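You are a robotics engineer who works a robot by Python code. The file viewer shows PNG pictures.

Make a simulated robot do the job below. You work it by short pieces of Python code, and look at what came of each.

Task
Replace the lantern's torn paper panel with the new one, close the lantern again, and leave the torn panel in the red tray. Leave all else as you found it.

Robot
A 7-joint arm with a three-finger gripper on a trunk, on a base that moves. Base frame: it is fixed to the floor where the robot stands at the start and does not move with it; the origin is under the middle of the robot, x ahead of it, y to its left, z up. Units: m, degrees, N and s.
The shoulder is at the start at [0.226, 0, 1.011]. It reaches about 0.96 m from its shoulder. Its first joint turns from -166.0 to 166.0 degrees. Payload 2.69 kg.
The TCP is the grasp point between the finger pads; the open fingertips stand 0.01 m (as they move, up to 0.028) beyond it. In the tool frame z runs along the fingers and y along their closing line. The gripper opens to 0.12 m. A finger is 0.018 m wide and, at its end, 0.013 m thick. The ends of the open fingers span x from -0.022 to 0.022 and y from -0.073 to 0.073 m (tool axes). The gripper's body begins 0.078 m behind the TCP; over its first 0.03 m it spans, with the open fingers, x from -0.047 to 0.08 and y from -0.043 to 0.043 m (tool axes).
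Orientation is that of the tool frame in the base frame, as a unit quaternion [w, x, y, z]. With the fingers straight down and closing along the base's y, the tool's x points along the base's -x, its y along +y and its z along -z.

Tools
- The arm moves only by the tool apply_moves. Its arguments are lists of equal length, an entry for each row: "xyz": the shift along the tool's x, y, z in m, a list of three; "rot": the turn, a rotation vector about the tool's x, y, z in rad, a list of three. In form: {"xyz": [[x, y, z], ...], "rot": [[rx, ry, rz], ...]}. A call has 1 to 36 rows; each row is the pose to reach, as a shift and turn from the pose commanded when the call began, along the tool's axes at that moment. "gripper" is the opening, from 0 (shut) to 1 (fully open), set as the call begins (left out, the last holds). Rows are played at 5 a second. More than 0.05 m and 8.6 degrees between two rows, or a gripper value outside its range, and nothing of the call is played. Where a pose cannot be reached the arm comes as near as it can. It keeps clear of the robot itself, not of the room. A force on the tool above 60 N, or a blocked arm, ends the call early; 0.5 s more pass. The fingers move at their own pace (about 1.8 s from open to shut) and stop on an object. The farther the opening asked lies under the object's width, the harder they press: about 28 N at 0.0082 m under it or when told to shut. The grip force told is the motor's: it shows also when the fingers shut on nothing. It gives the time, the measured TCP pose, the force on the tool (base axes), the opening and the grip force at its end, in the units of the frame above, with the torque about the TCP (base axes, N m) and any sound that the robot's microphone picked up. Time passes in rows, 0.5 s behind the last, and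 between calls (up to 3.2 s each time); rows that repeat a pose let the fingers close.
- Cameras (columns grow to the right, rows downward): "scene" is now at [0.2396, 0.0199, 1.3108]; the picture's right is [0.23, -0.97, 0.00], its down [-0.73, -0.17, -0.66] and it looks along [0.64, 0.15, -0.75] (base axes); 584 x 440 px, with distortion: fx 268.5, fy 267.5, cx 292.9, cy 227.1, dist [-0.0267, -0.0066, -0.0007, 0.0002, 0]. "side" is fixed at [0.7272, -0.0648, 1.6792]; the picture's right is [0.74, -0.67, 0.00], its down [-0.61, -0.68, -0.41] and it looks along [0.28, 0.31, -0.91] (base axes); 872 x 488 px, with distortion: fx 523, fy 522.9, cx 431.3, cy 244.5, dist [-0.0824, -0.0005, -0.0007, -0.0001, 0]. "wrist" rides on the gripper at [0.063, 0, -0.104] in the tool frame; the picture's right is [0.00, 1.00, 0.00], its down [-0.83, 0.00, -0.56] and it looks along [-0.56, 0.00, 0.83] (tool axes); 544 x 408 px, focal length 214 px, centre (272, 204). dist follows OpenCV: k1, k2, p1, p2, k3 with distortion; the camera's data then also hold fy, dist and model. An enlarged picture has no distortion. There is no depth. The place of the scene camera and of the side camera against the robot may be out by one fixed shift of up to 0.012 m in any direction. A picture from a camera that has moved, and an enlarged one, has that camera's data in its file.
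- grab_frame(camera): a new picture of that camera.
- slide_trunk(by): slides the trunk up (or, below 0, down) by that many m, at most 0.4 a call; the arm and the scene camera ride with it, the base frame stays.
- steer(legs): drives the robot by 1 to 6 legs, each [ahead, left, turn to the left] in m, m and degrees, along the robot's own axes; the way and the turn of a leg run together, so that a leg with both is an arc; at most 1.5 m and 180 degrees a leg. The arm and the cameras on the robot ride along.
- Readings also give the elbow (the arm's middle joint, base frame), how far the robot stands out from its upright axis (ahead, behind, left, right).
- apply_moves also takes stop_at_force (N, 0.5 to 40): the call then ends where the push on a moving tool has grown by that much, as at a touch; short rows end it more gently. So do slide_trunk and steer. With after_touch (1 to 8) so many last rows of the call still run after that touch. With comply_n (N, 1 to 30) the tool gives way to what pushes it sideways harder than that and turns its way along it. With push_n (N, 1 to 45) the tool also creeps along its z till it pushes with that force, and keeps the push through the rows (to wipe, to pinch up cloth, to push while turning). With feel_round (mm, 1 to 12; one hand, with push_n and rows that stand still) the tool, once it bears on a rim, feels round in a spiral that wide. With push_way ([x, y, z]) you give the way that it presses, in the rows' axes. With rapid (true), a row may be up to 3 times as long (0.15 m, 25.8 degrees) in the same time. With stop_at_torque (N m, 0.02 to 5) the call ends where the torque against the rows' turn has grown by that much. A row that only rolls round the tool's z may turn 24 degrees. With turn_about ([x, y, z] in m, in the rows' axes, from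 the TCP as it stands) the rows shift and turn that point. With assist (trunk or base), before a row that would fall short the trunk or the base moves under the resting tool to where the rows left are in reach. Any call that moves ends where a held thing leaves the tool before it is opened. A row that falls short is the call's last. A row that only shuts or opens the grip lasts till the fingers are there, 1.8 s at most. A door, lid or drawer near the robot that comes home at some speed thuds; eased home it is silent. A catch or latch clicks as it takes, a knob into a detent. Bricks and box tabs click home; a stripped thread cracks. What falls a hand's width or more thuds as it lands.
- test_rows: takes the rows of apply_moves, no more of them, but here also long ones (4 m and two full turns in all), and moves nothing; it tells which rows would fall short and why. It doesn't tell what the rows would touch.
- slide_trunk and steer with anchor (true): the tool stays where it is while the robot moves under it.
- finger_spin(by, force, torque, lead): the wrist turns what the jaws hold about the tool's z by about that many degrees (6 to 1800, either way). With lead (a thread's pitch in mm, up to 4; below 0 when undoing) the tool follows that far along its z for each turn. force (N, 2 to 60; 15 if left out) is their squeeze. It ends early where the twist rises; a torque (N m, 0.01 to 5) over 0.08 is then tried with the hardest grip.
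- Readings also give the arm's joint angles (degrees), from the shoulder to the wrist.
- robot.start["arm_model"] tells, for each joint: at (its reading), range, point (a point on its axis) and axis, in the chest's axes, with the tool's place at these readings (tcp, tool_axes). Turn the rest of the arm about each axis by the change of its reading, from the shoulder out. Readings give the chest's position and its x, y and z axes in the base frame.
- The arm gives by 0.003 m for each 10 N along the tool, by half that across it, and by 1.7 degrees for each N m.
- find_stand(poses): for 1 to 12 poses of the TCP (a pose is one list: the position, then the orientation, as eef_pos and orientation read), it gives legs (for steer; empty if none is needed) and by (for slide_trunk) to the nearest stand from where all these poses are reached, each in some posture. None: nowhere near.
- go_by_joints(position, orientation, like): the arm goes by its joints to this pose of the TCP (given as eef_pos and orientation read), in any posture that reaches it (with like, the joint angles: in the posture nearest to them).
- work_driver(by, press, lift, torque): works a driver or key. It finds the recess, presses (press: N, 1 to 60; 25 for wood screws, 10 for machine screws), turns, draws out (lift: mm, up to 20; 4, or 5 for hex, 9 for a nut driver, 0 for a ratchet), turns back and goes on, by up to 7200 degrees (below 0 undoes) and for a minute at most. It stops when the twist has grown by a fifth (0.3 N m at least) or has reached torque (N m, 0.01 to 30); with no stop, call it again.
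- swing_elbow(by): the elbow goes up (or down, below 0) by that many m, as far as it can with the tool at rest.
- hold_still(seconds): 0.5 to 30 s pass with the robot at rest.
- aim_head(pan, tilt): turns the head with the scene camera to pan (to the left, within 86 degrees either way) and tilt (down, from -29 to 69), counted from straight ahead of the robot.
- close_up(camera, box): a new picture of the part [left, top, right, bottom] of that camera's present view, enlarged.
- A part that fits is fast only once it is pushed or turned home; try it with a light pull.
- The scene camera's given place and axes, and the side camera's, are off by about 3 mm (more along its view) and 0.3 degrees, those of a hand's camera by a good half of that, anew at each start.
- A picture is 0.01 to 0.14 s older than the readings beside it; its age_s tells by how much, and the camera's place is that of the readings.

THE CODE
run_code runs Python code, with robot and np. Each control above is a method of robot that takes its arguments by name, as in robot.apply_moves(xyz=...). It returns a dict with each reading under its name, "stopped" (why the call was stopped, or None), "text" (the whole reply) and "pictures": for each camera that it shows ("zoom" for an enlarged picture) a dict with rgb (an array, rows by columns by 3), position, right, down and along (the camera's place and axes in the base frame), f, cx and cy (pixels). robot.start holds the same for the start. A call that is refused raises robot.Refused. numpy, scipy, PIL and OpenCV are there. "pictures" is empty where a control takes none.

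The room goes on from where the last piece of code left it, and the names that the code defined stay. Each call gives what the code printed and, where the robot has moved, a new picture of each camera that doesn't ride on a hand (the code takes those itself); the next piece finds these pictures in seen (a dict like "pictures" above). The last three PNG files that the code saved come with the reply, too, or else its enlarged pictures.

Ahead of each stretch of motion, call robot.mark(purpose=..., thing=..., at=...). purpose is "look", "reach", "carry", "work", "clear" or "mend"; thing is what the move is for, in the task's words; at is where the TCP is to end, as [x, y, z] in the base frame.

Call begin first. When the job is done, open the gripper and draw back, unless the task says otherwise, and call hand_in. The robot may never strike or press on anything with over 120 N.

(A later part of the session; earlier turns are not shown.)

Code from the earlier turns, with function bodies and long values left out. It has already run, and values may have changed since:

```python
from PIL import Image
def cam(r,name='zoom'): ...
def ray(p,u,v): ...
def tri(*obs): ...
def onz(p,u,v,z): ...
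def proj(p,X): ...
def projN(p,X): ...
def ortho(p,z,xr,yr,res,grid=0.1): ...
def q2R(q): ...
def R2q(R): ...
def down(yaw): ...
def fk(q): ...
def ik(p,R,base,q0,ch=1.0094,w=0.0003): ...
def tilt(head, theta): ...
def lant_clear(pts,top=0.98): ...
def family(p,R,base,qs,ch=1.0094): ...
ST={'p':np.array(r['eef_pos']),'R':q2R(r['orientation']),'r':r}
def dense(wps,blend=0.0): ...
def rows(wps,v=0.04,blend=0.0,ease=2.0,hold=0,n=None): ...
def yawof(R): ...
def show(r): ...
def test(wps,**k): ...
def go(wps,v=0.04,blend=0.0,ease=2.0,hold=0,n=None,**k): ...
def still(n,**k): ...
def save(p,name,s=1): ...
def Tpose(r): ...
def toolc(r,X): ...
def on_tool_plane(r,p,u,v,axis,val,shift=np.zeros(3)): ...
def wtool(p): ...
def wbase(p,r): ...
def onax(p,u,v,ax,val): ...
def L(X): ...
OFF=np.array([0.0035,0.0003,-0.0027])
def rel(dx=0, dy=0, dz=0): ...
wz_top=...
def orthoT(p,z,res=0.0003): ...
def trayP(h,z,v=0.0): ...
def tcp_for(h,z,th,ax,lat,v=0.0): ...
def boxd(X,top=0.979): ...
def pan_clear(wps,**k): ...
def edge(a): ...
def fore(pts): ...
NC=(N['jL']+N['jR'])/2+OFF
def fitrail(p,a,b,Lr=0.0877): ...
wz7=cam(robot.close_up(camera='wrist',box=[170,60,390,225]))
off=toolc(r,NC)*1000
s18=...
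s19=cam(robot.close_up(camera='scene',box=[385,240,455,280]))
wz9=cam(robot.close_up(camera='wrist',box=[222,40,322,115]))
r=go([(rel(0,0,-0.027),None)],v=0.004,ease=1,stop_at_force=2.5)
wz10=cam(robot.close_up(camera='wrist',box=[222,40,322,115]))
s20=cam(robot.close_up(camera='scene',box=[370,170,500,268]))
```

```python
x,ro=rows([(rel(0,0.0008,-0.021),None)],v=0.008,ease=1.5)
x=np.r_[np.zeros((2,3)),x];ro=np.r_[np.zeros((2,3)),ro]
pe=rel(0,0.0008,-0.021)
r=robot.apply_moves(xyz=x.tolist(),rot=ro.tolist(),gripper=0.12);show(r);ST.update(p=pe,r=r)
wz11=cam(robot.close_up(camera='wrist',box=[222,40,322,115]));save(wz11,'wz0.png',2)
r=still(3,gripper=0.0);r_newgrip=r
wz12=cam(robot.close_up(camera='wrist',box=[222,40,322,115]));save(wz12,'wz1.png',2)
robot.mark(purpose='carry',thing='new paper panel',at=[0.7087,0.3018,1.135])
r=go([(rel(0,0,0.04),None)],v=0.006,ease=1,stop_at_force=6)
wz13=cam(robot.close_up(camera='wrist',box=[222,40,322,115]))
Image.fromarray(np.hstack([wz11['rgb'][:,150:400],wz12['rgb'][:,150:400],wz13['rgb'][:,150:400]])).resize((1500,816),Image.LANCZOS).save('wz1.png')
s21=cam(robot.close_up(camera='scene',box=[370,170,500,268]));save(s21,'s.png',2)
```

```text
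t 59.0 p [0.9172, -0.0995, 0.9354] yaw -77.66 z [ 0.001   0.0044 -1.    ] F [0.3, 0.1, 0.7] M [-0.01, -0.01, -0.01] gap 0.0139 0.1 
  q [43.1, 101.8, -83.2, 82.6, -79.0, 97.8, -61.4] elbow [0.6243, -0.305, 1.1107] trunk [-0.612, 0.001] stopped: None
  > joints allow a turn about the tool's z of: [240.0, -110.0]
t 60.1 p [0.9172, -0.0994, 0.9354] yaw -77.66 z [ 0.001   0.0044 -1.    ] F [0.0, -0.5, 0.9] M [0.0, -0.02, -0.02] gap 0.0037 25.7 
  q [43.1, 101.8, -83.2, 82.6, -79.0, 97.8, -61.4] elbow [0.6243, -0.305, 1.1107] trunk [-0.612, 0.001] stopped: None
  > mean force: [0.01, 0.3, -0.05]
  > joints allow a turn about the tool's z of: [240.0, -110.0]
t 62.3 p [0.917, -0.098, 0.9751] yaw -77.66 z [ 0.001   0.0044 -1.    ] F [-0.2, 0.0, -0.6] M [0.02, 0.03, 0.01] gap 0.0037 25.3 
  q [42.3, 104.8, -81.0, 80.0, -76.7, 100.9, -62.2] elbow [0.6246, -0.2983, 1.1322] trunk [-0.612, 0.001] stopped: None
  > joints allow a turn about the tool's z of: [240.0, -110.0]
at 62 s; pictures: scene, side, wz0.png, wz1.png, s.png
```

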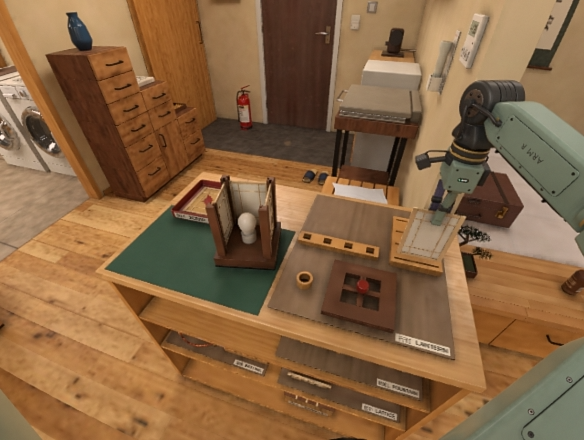

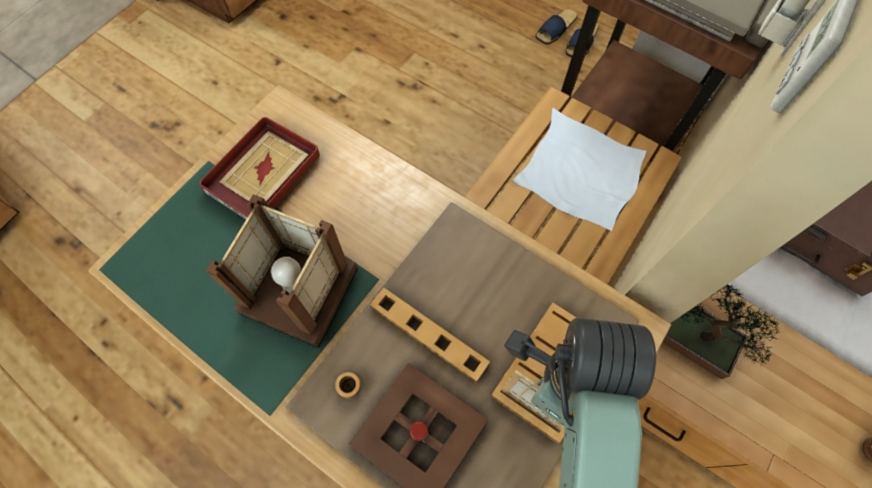

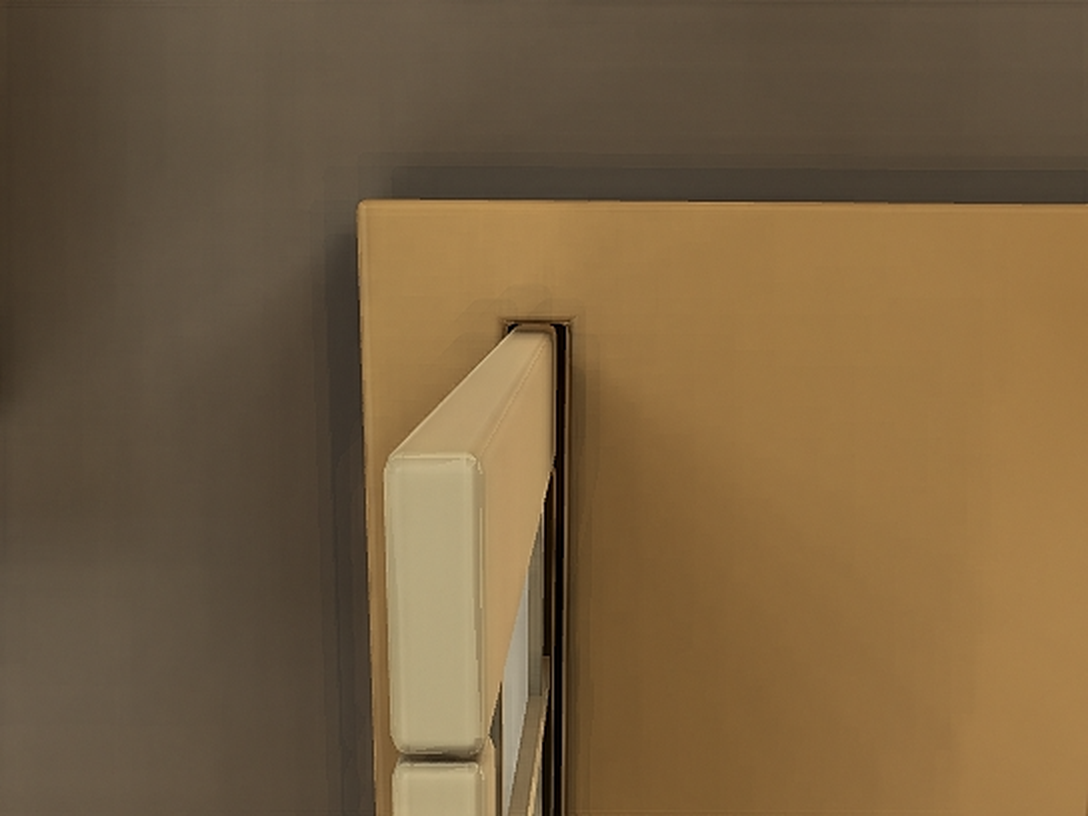

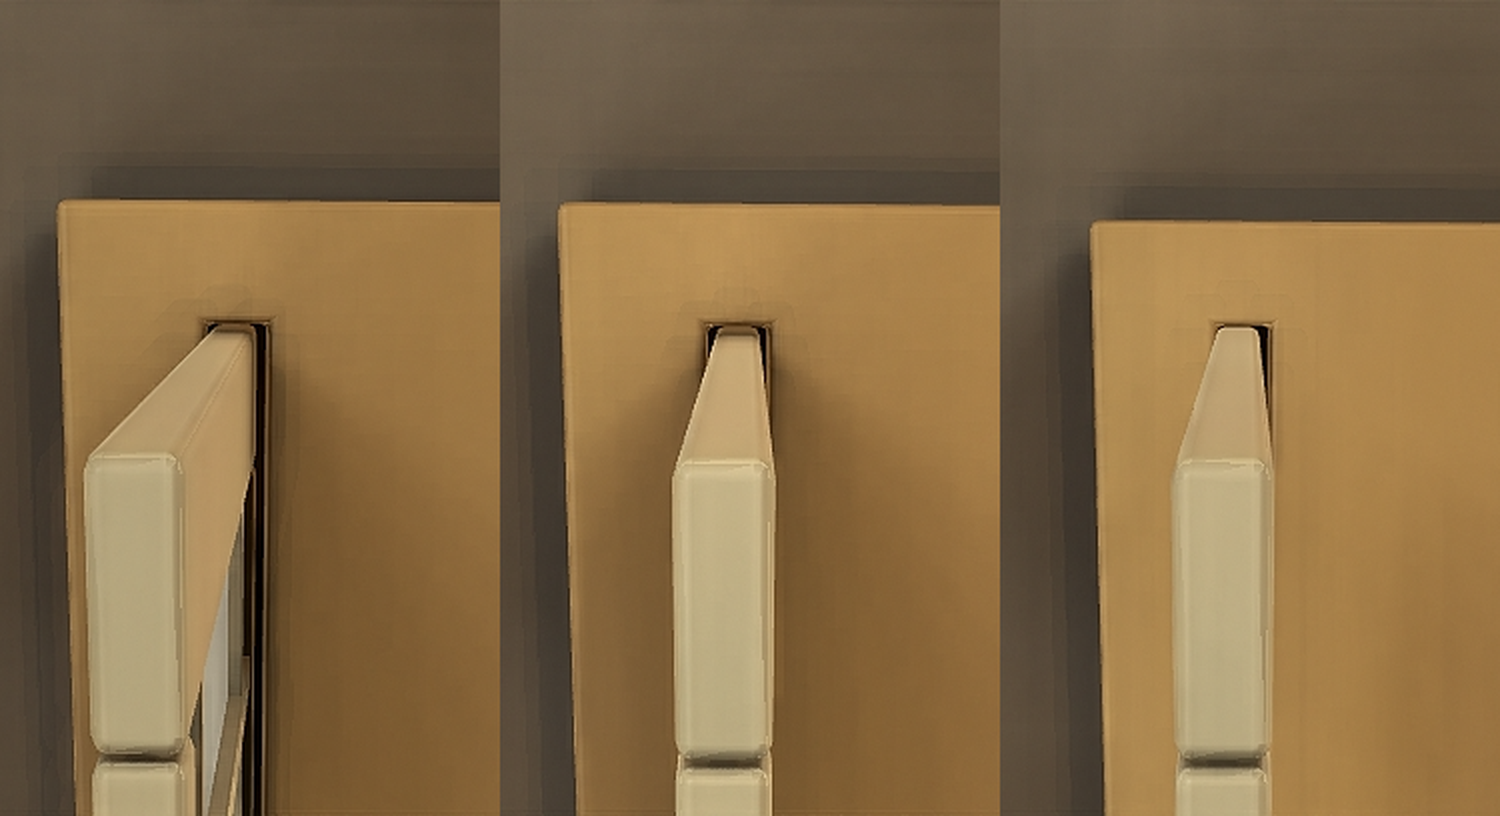

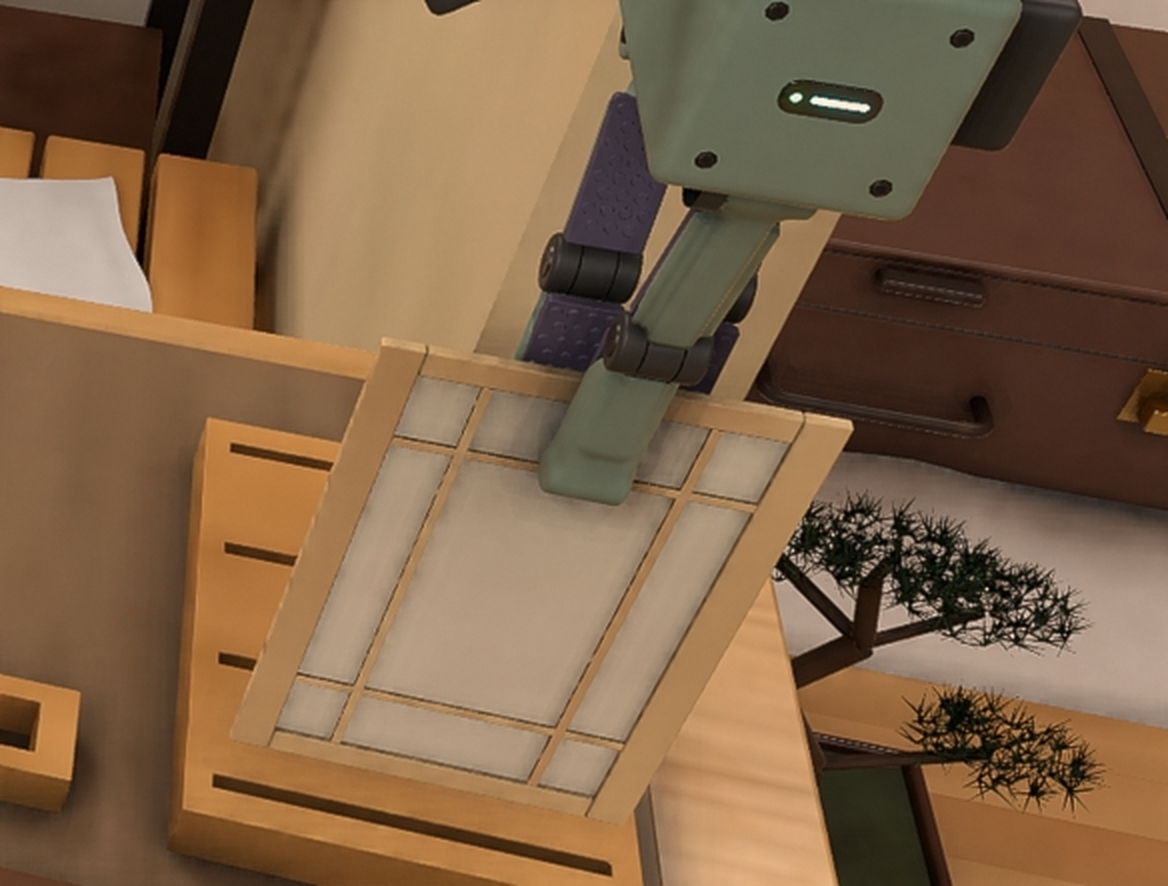

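```python
Rp=down(-64.2)
wps=[([0.89,-0.08,1.03],down(-76)),([0.735,0.12,1.15],down(-67)),([0.7093,0.3012,1.15],Rp),([0.7093,0.3012,1.135],Rp)]
PAN=np.array([[x,0,z] for x in np.linspace(-.055,.055,5) for z in (0.0,0.08,0.150)])
pc=pan_clear(wps,v=0.038,blend=0.012,ease=3);print(pc)
t=test(wps,v=0.038,blend=0.012,ease=3)
if 'every row' in t['text']:
    r=go(wps,v=0.038,blend=0.012,ease=3)
    wa=cam(robot.close_up(camera='wrist',box=[222,40,322,115]));save(wa,'wz.png',2)
    sa=cam(robot.close_up(camera='scene',box=[190,165,290,240]));save(sa,'s.png',2)
    wb_=cam(robot.close_up(camera='wrist',box=[172,50,392,270]));save(wb_,'w.png',2)
```

```text
[0.323 0.316 0.303 0.276 0.244 0.212 0.181 0.15  0.12  0.092 0.07  0.044
 0.031 0.025 0.021 0.021 0.012 0.006]
18 rows: every row is in reach
t 66.2 p [0.7111, 0.3027, 1.1335] yaw -64.27 z [-0.0049 -0.004  -1.    ] F [0.6, 0.3, -0.1] M [-0.01, -0.02, 0.0] gap 0.0037 25.7 
  q [-6.2, 122.5, -79.8, 69.0, -61.4, 109.6, -32.7] elbow [0.6393, -0.0238, 1.2353] trunk [-0.612, 0.001] stopped: None
  > joints allow a turn about the tool's z of: [200.0, -140.0]
at 66 s; pictures: scene, side, wz.png, s.png, w.png
```

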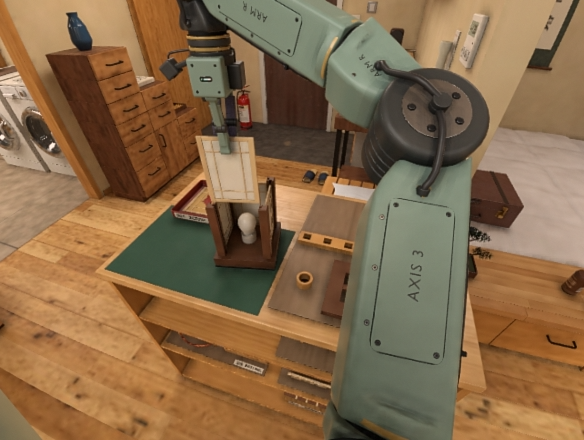

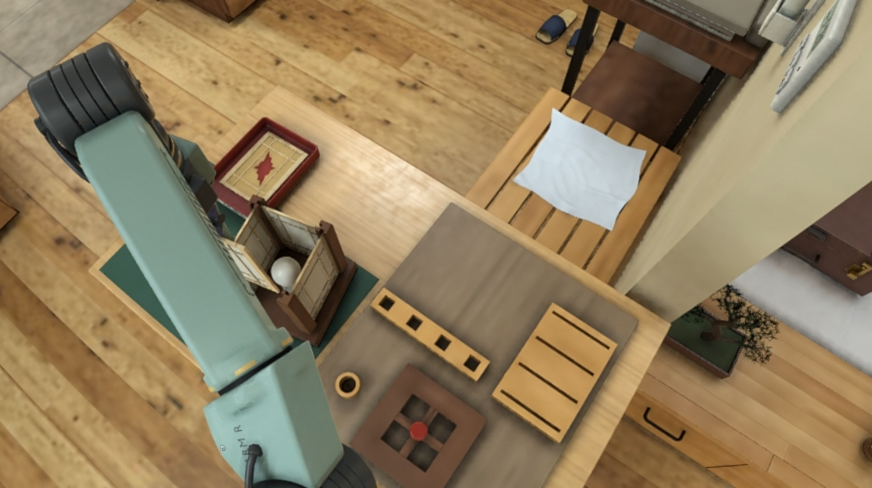

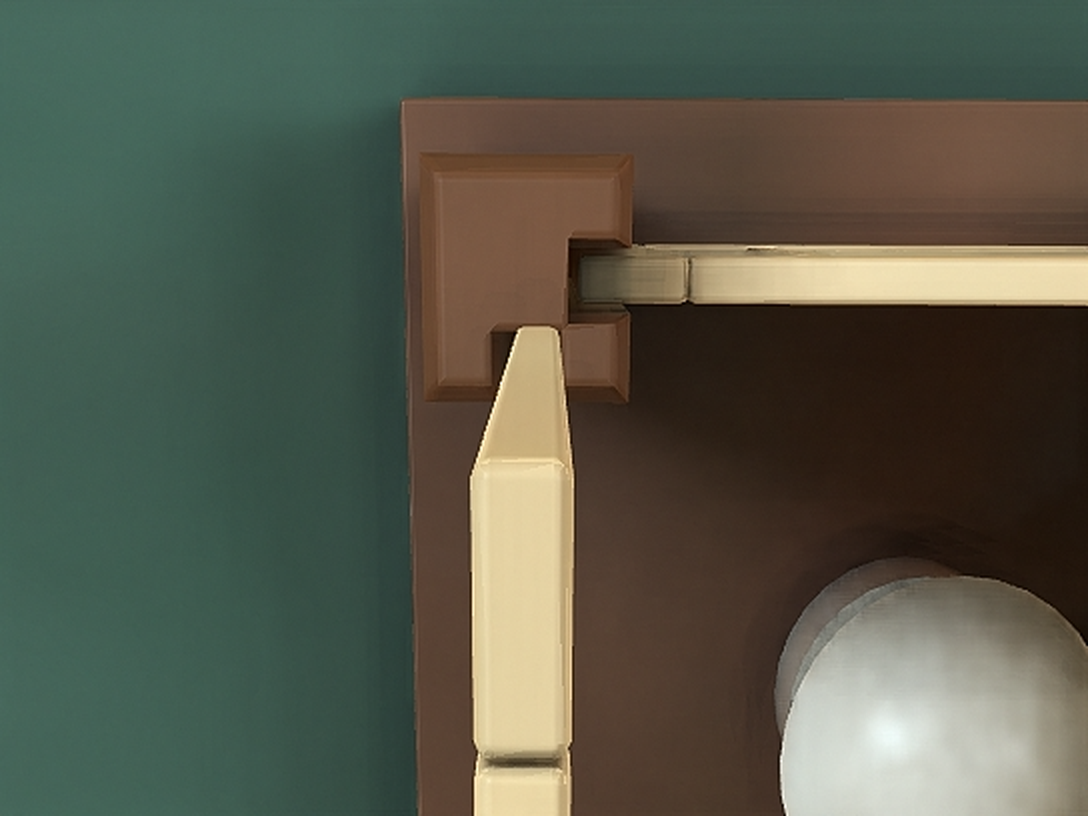

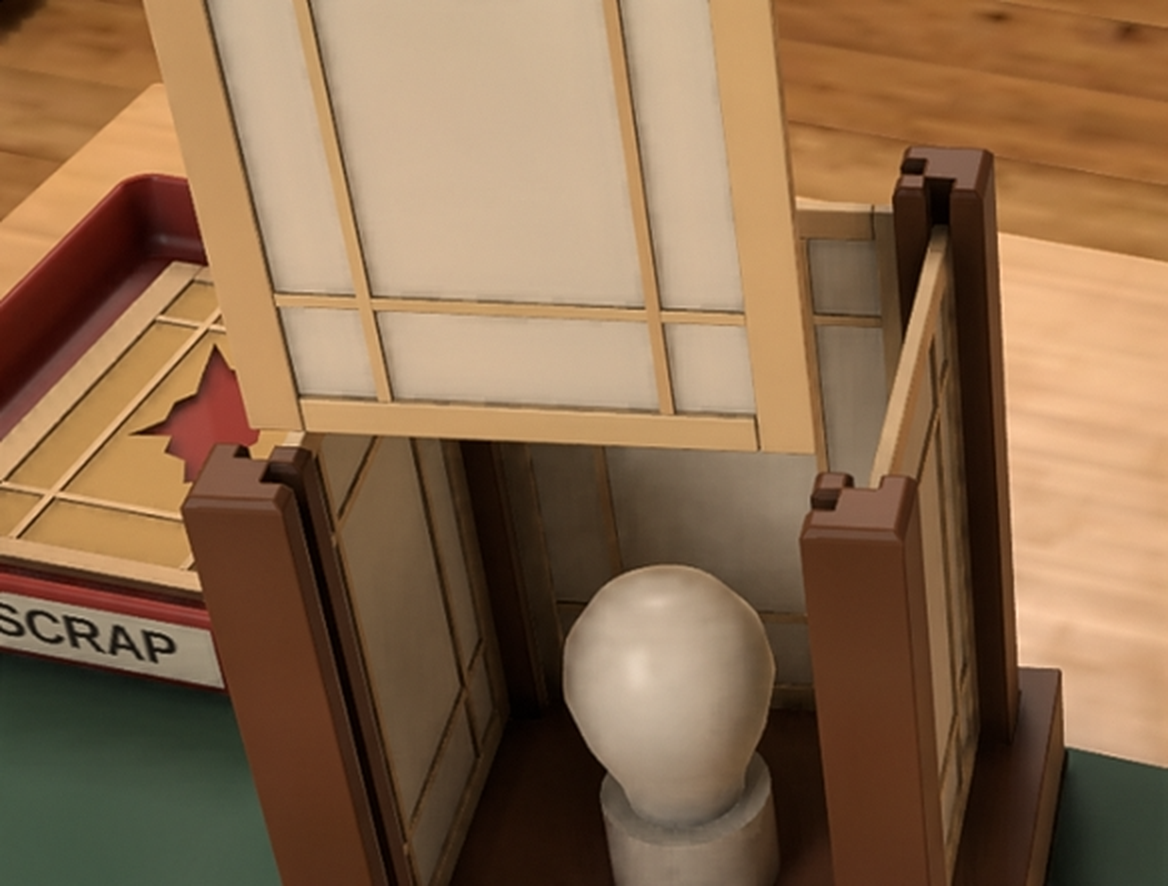

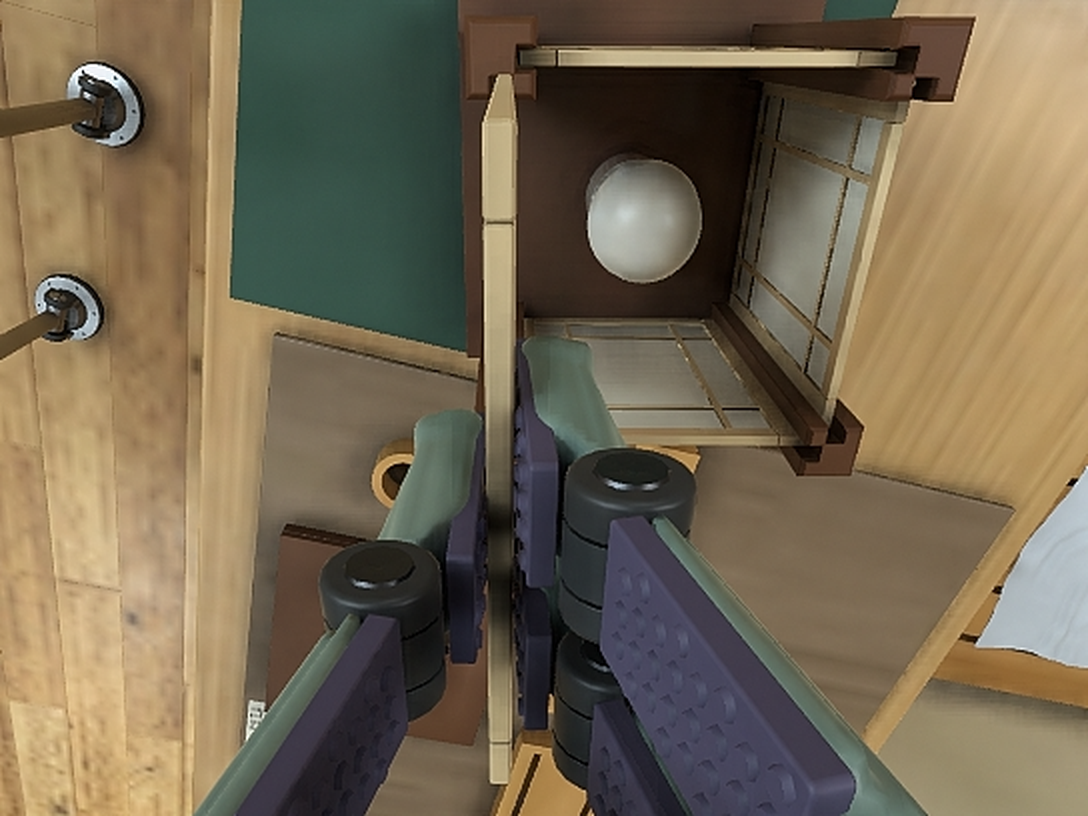

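```python
def lean(p,post,base,zp):
    t=wtool(p);a=onax(t,post[0]/2,post[1]/2,2,zp+0.002);b=onax(t,base[0]/2,base[1]/2,2,zp+0.1645)
    d=(b-a);return a*1000,b*1000,'lean x,y (deg)',np.degrees((d[0]-0.0097)/d[2]),np.degrees((d[1]+0.0097)/d[2])
print('old',lean(wz_top,(443,149),(410,96),1.1412-0.978+0.003))
print('now',lean(wa,(421,154),(402,100),1.1335-0.978+0.003))
t=wtool(wa);zp=1.1335-0.978+0.003
print('groove',onax(t,490/2,331/2,2,zp)*1000,onax(t,561/2,331/2,2,zp)*1000)
print('foot',onax(t,538/2,327/2,2,0.153)*1000,'top',onax(t,522/2,460/2,2,0.003)*1000)
t=wtool(wb_)
print('rail',onax(t,499/2,221/2,2,0.003)*1000,onax(t,500/2,743/2,2,0.003)*1000)
a=onax(t,463/2,17/2,2,zp+.002);b=onax(t,974/2,17/2,2,zp+.002);c=onax(t,850/2,474/2,2,zp+.002);print('posts',a*1000,b*1000,c*1000,np.degrees(np.arctan2(b[0]-a[0],b[1]-a[1])),np.degrees(np.arctan2(b[1]-c[1],b[0]-c[0])))
```

```text
old (array([ 68.9243,  -9.0645, 168.2   ]), array([ 79.0221, -19.6666, 330.7   ]), 'lean x,y (deg)', np.float64(0.14026715627708167), np.float64(-0.31807438236892926))
now (array([ 68.3758, -10.8479, 160.5   ]), array([ 78.2565, -20.5125, 323.    ]), 'lean x,y (deg)', np.float64(0.06371946851226029), np.float64(0.01248239824885896))
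groove [ 54.4588  -4.5671 158.5   ] [ 54.4588   2.2267 158.5   ]
foot [ 54.9555   0.0384 153.    ] top [55.1331 -0.2812  3.    ]
rail [44.0739 -0.4019  3.    ] [-47.9888  -0.7287   3.    ]
posts [ 68.0092 -11.4234 160.5   ] [ 68.0092 128.2119 160.5   ] [-70.9286 127.7565 160.5   ] 0.0 0.18779816075477374
at 66 s; pictures: none, as the robot has not moved
```

```python
r=go([(rel(-0.0013,-0.0012,-0.003),None)],n=2,ease=1)
wa2=cam(robot.close_up(camera='wrist',box=[242,52,302,97]));save(wa2,'wz.png',2)
sa2=cam(robot.close_up(camera='scene',box=[205,187,280,222]));save(sa2,'s.png',2)
```

```text
t 67.0 p [0.7096, 0.301, 1.1312] yaw -64.42 z [-0.0049 -0.004  -1.    ] F [-0.2, 0.1, -0.2] M [0.0, 0.01, 0.0] gap 0.0037 25.7 
  q [-5.5, 122.3, -79.6, 69.9, -61.4, 109.2, -32.5] elbow [0.6413, -0.0286, 1.232] trunk [-0.612, 0.001] stopped: None
  > joints allow a turn about the tool's z of: [200.0, -140.0]
at 67 s; pictures: scene, side, wz.png, s.png
```

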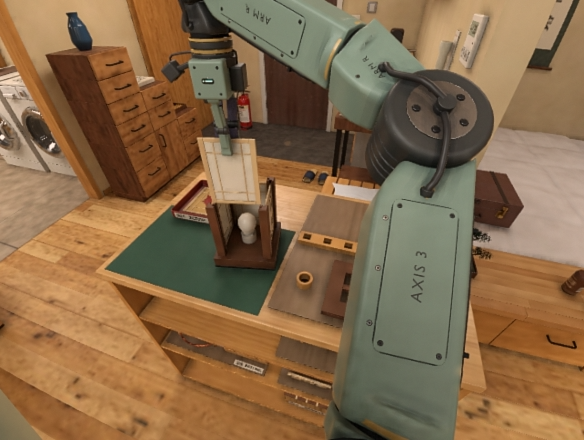

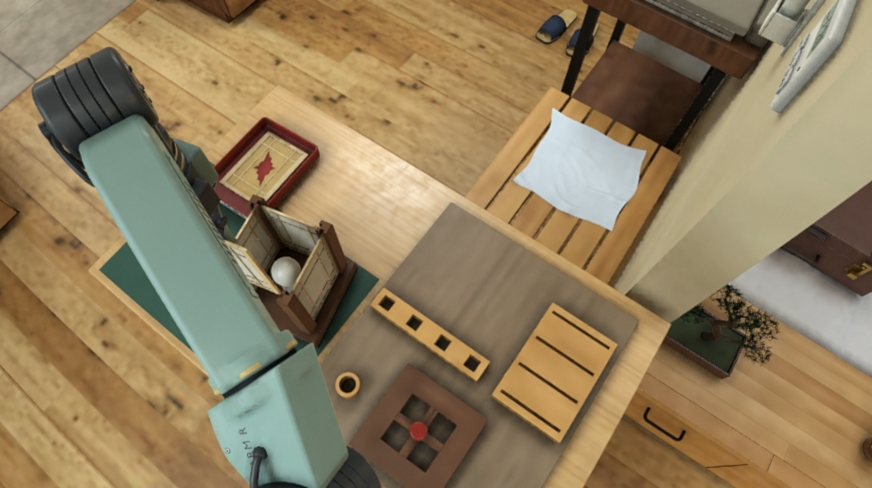

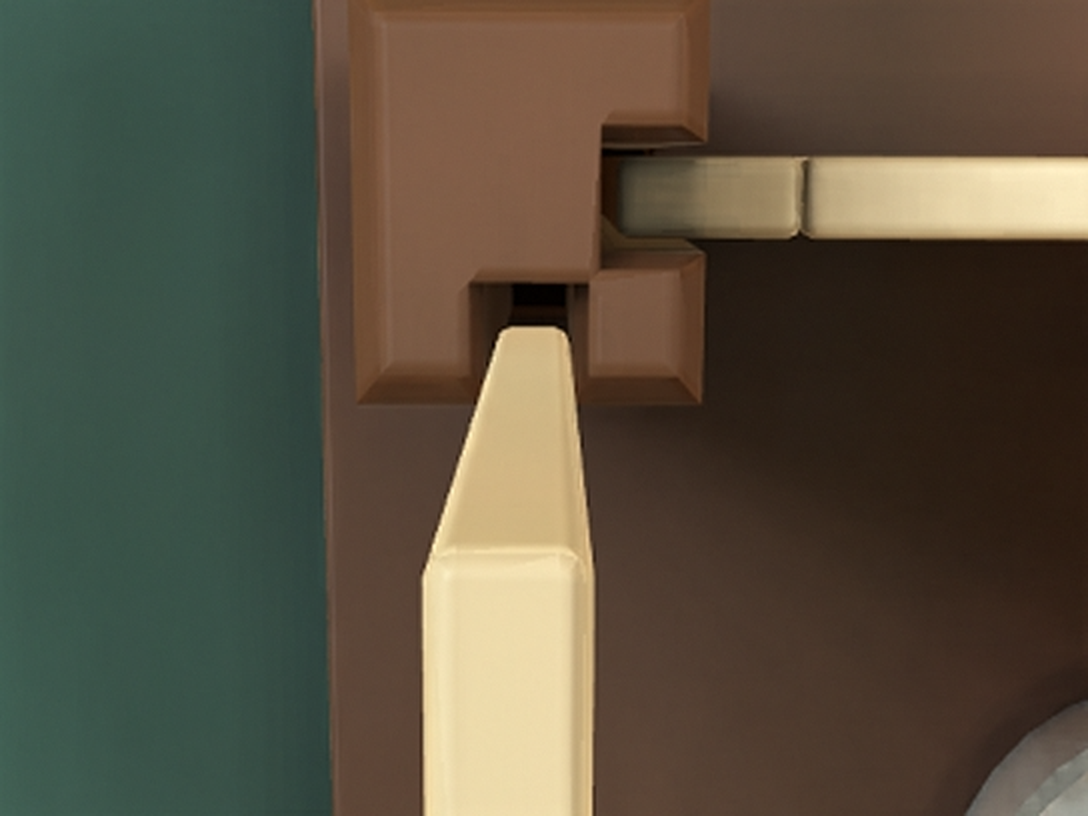

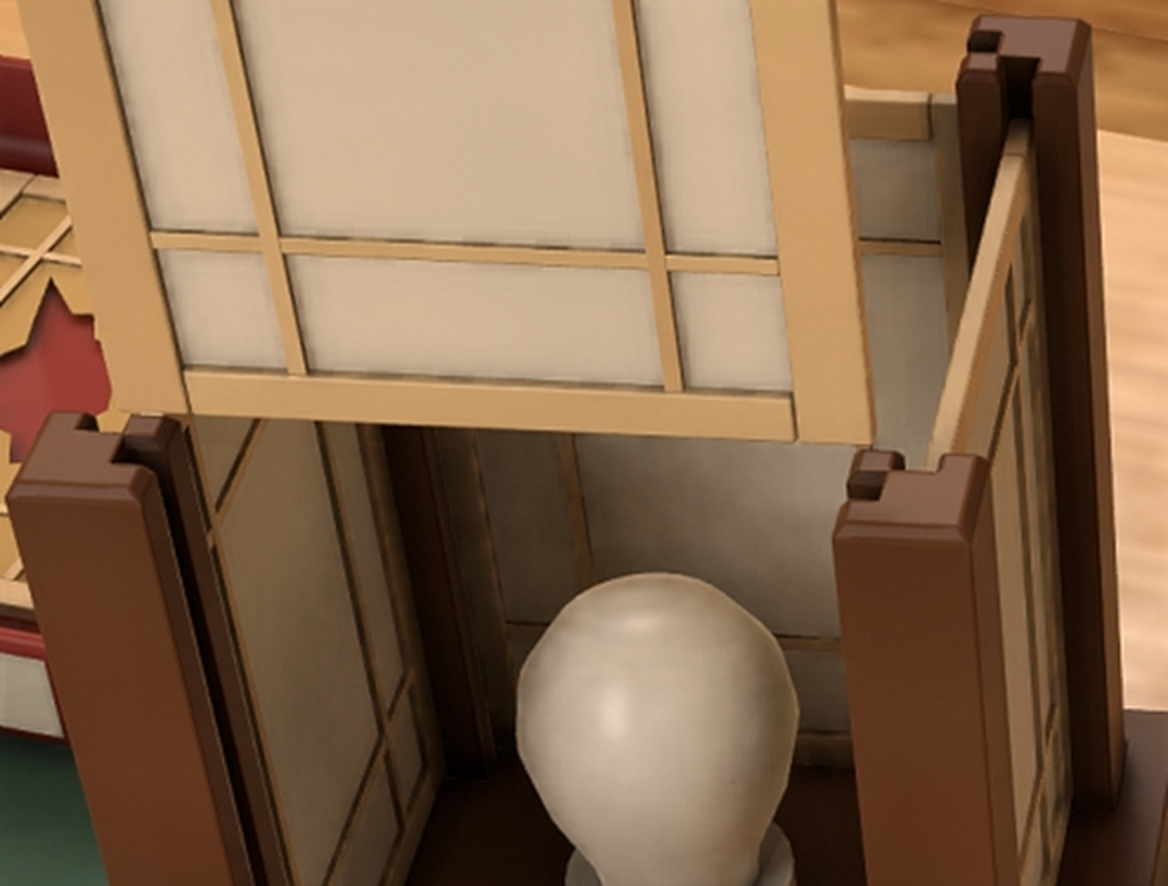

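```python
r=go([(rel(0.0007,-0.0001,-0.0055),None)],n=3,ease=1)
wa3=cam(robot.close_up(camera='wrist',box=[242,52,302,97]));save(wa3,'wz.png',2)
sa3=cam(robot.close_up(camera='scene',box=[205,187,280,222]));save(sa3,'s.png',2)
```

```text
t 68.0 p [0.7115, 0.3002, 1.1246] yaw -64.27 z [-0.0049 -0.004  -1.    ] F [-0.5, -0.5, -0.6] M [0.02, 0.01, 0.0] gap 0.0037 25.5 
  q [-5.2, 121.8, -79.7, 70.8, -61.5, 108.7, -32.1] elbow [0.642, -0.0309, 1.2306] trunk [-0.612, 0.001] stopped: None
  > joints allow a turn about the tool's z of: [200.0, -140.0]
at 68 s; pictures: scene, side, wz.png, s.png
```

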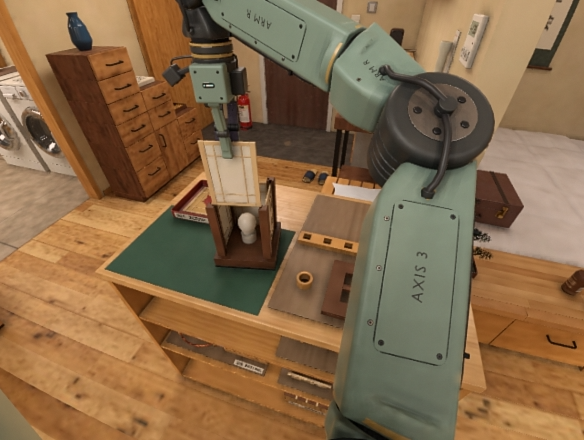

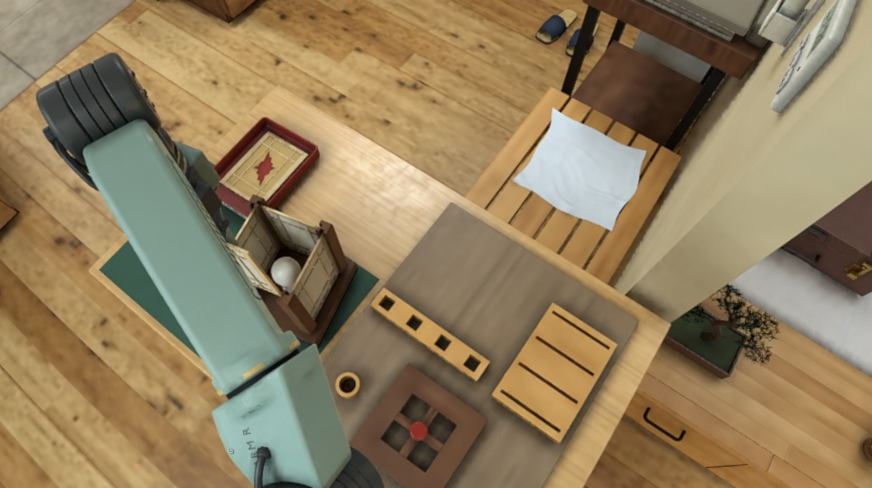

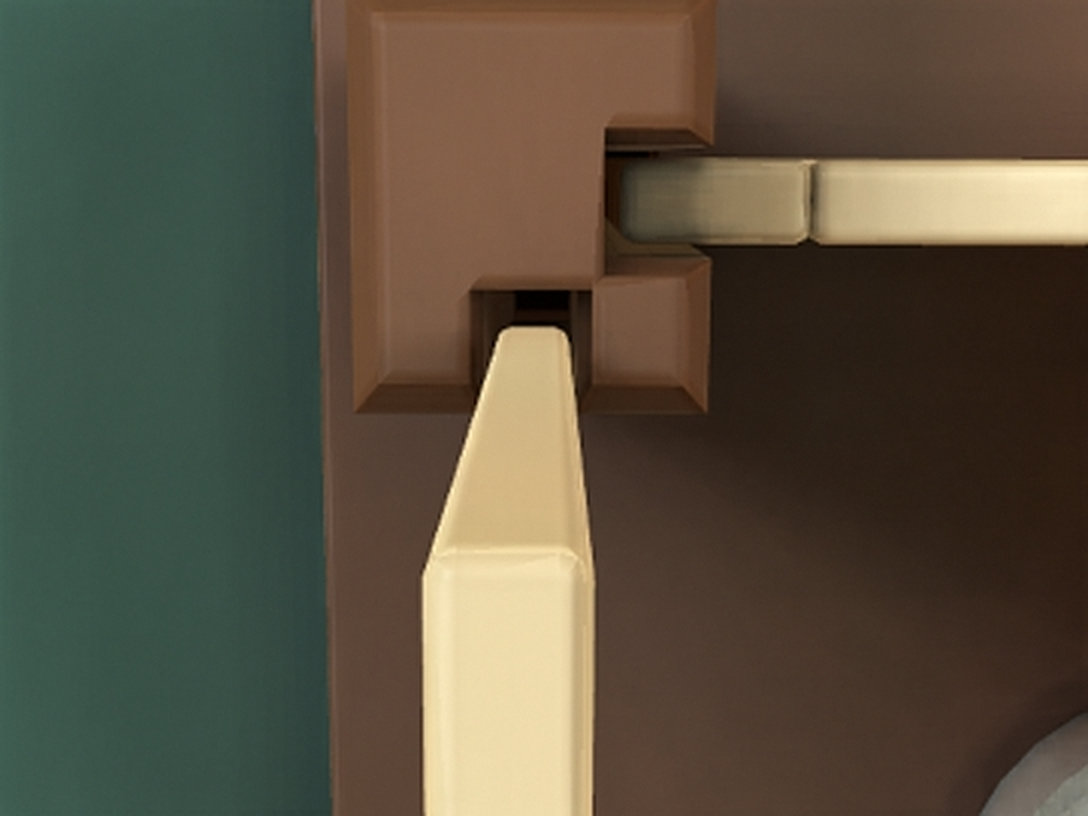

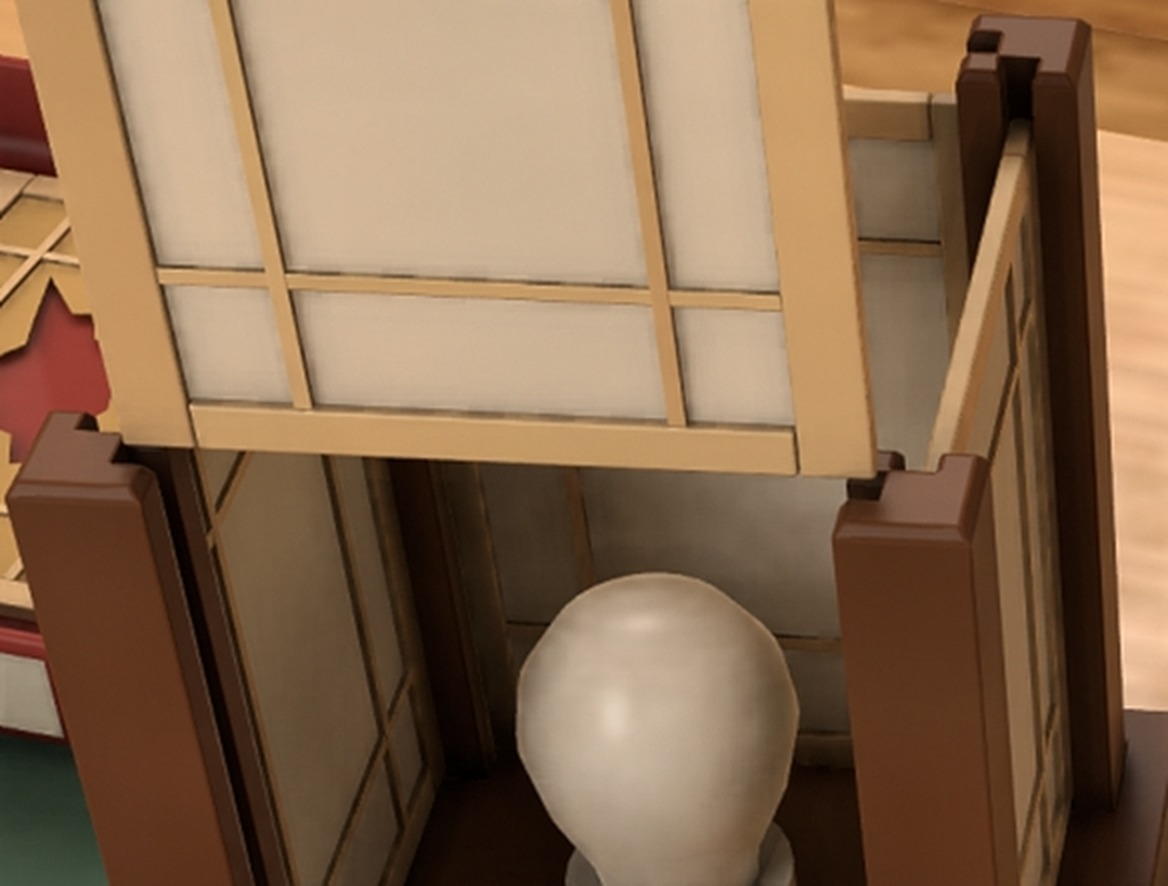

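```python
robot.mark(purpose='work',thing='new paper panel',at=[0.7095,0.3012,0.962])
r=go([(rel(0.0004,0,-0.002),None),(rel(0.0004,0,-0.022),None)],v=0.004,ease=1,stop_at_force=2.5)
wa4=cam(robot.close_up(camera='wrist',box=[232,42,312,102]));save(wa4,'wz.png',2)
sa4=cam(robot.close_up(camera='scene',box=[205,187,280,222]));save(sa4,'s.png',2)
```

```text
t 69.9 p [0.7084, 0.3013, 1.1026] yaw -64.27 z [-0.0049 -0.004  -1.    ] F [0.4, -0.8, 0.6] M [0.05, 0.0, 0.03] gap 0.0037 26.2 
  q [-4.0, 120.3, -80.0, 74.4, -62.1, 106.3, -30.7] elbow [0.6502, -0.0323, 1.2214] trunk [-0.612, 0.001] stopped: None
  > joints allow a turn about the tool's z of: [200.0, -140.0]
at 70 s; pictures: scene, side, wz.png, s.png
```

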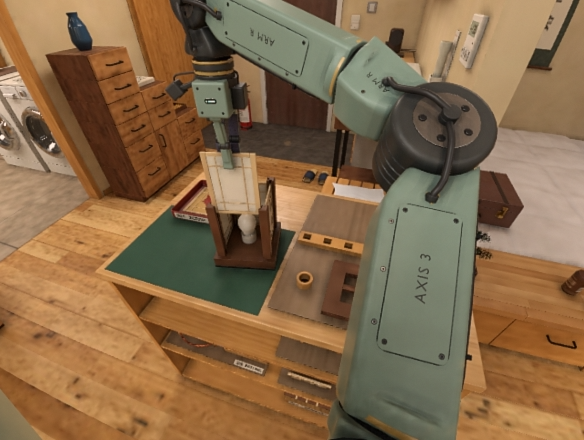

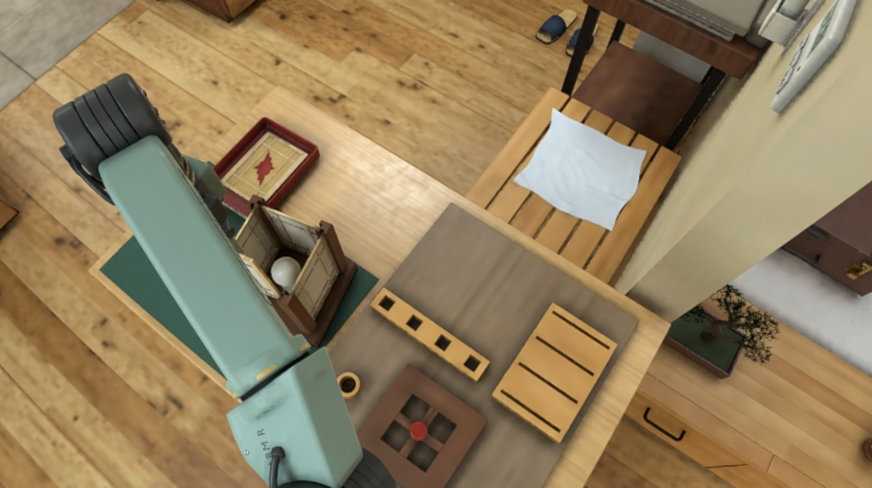

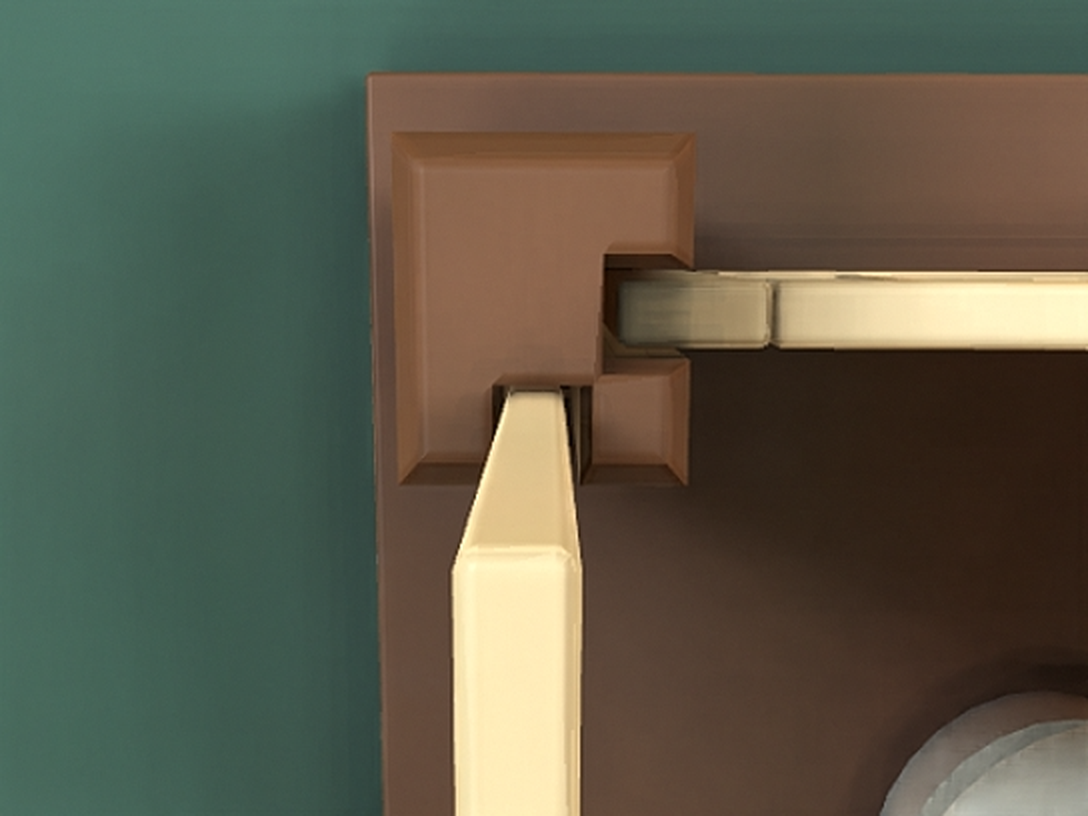

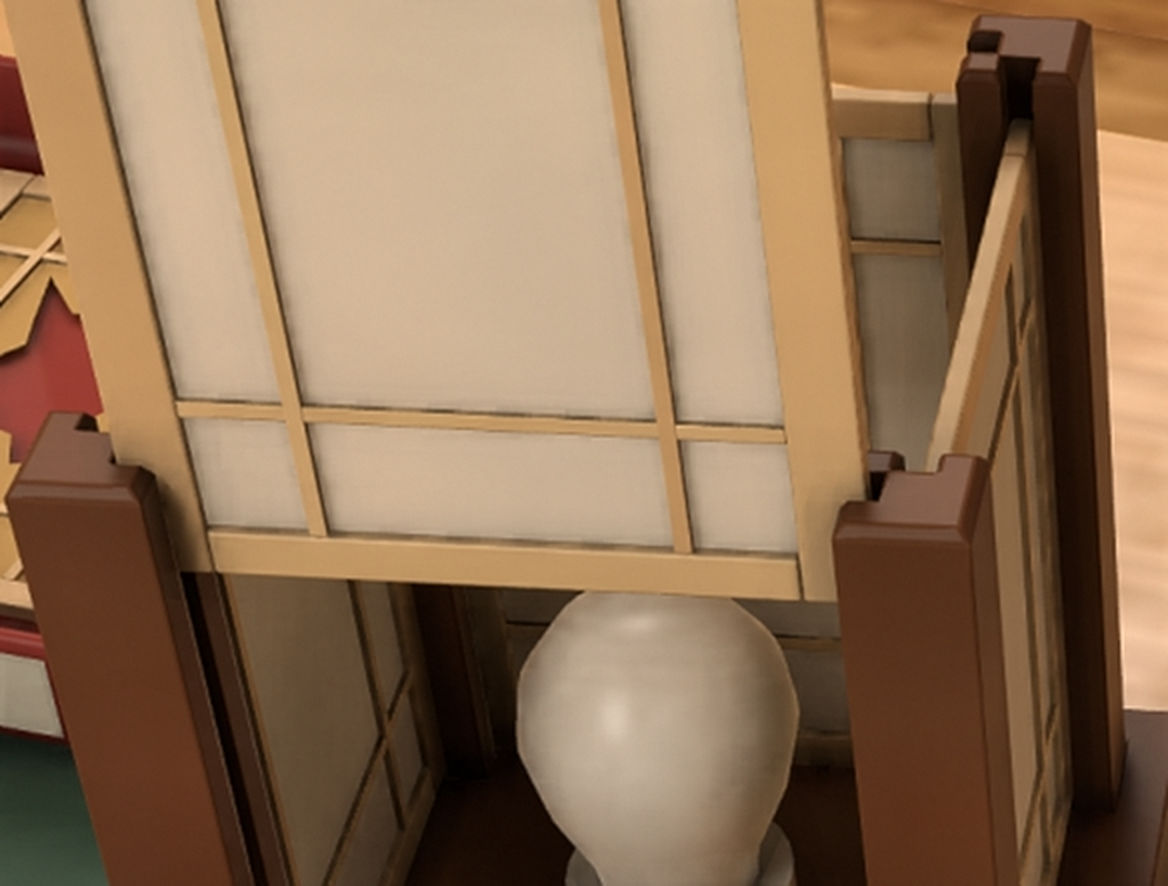

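```python
dz=0.956-ST['p'][2]
r=go([(rel(-0.0006,0.0003,-0.02),None),(rel(-0.0006,0.0003,dz),None)],v=0.005,ease=1,stop_at_force=4)
wa5=cam(robot.close_up(camera='wrist',box=[170,60,390,225]));save(wa5,'wz.png',2)
sa5=cam(robot.close_up(camera='scene',box=[170,160,320,275]));save(sa5,'s.png',2)
```

```text
(aim reset to the reading)
t 76.5 p [0.7107, 0.3012, 0.9621] yaw -64.27 z [-0.0055 -0.0013 -1.    ] F [0.0, -0.6, 1.6] M [0.05, -0.01, -0.03] gap 0.0037 25.8 
  q [0.3, 110.4, -86.4, 89.6, -69.2, 93.6, -25.3] elbow [0.6828, -0.0591, 1.1625] trunk [-0.612, 0.001] stopped: stopped in row 31: the force on the tool changed by as much as was asked; the commanded pose now lies on the row's line, as far along as the tool got
  > joints allow a turn about the tool's z of: [200.0, -150.0]
  > stopped in row 31: the force on the tool changed by as much as was asked; the commanded pose now lies on the row's line, as far along as the tool got
at 77 s; pictures: scene, side, wz.png, s.png
```

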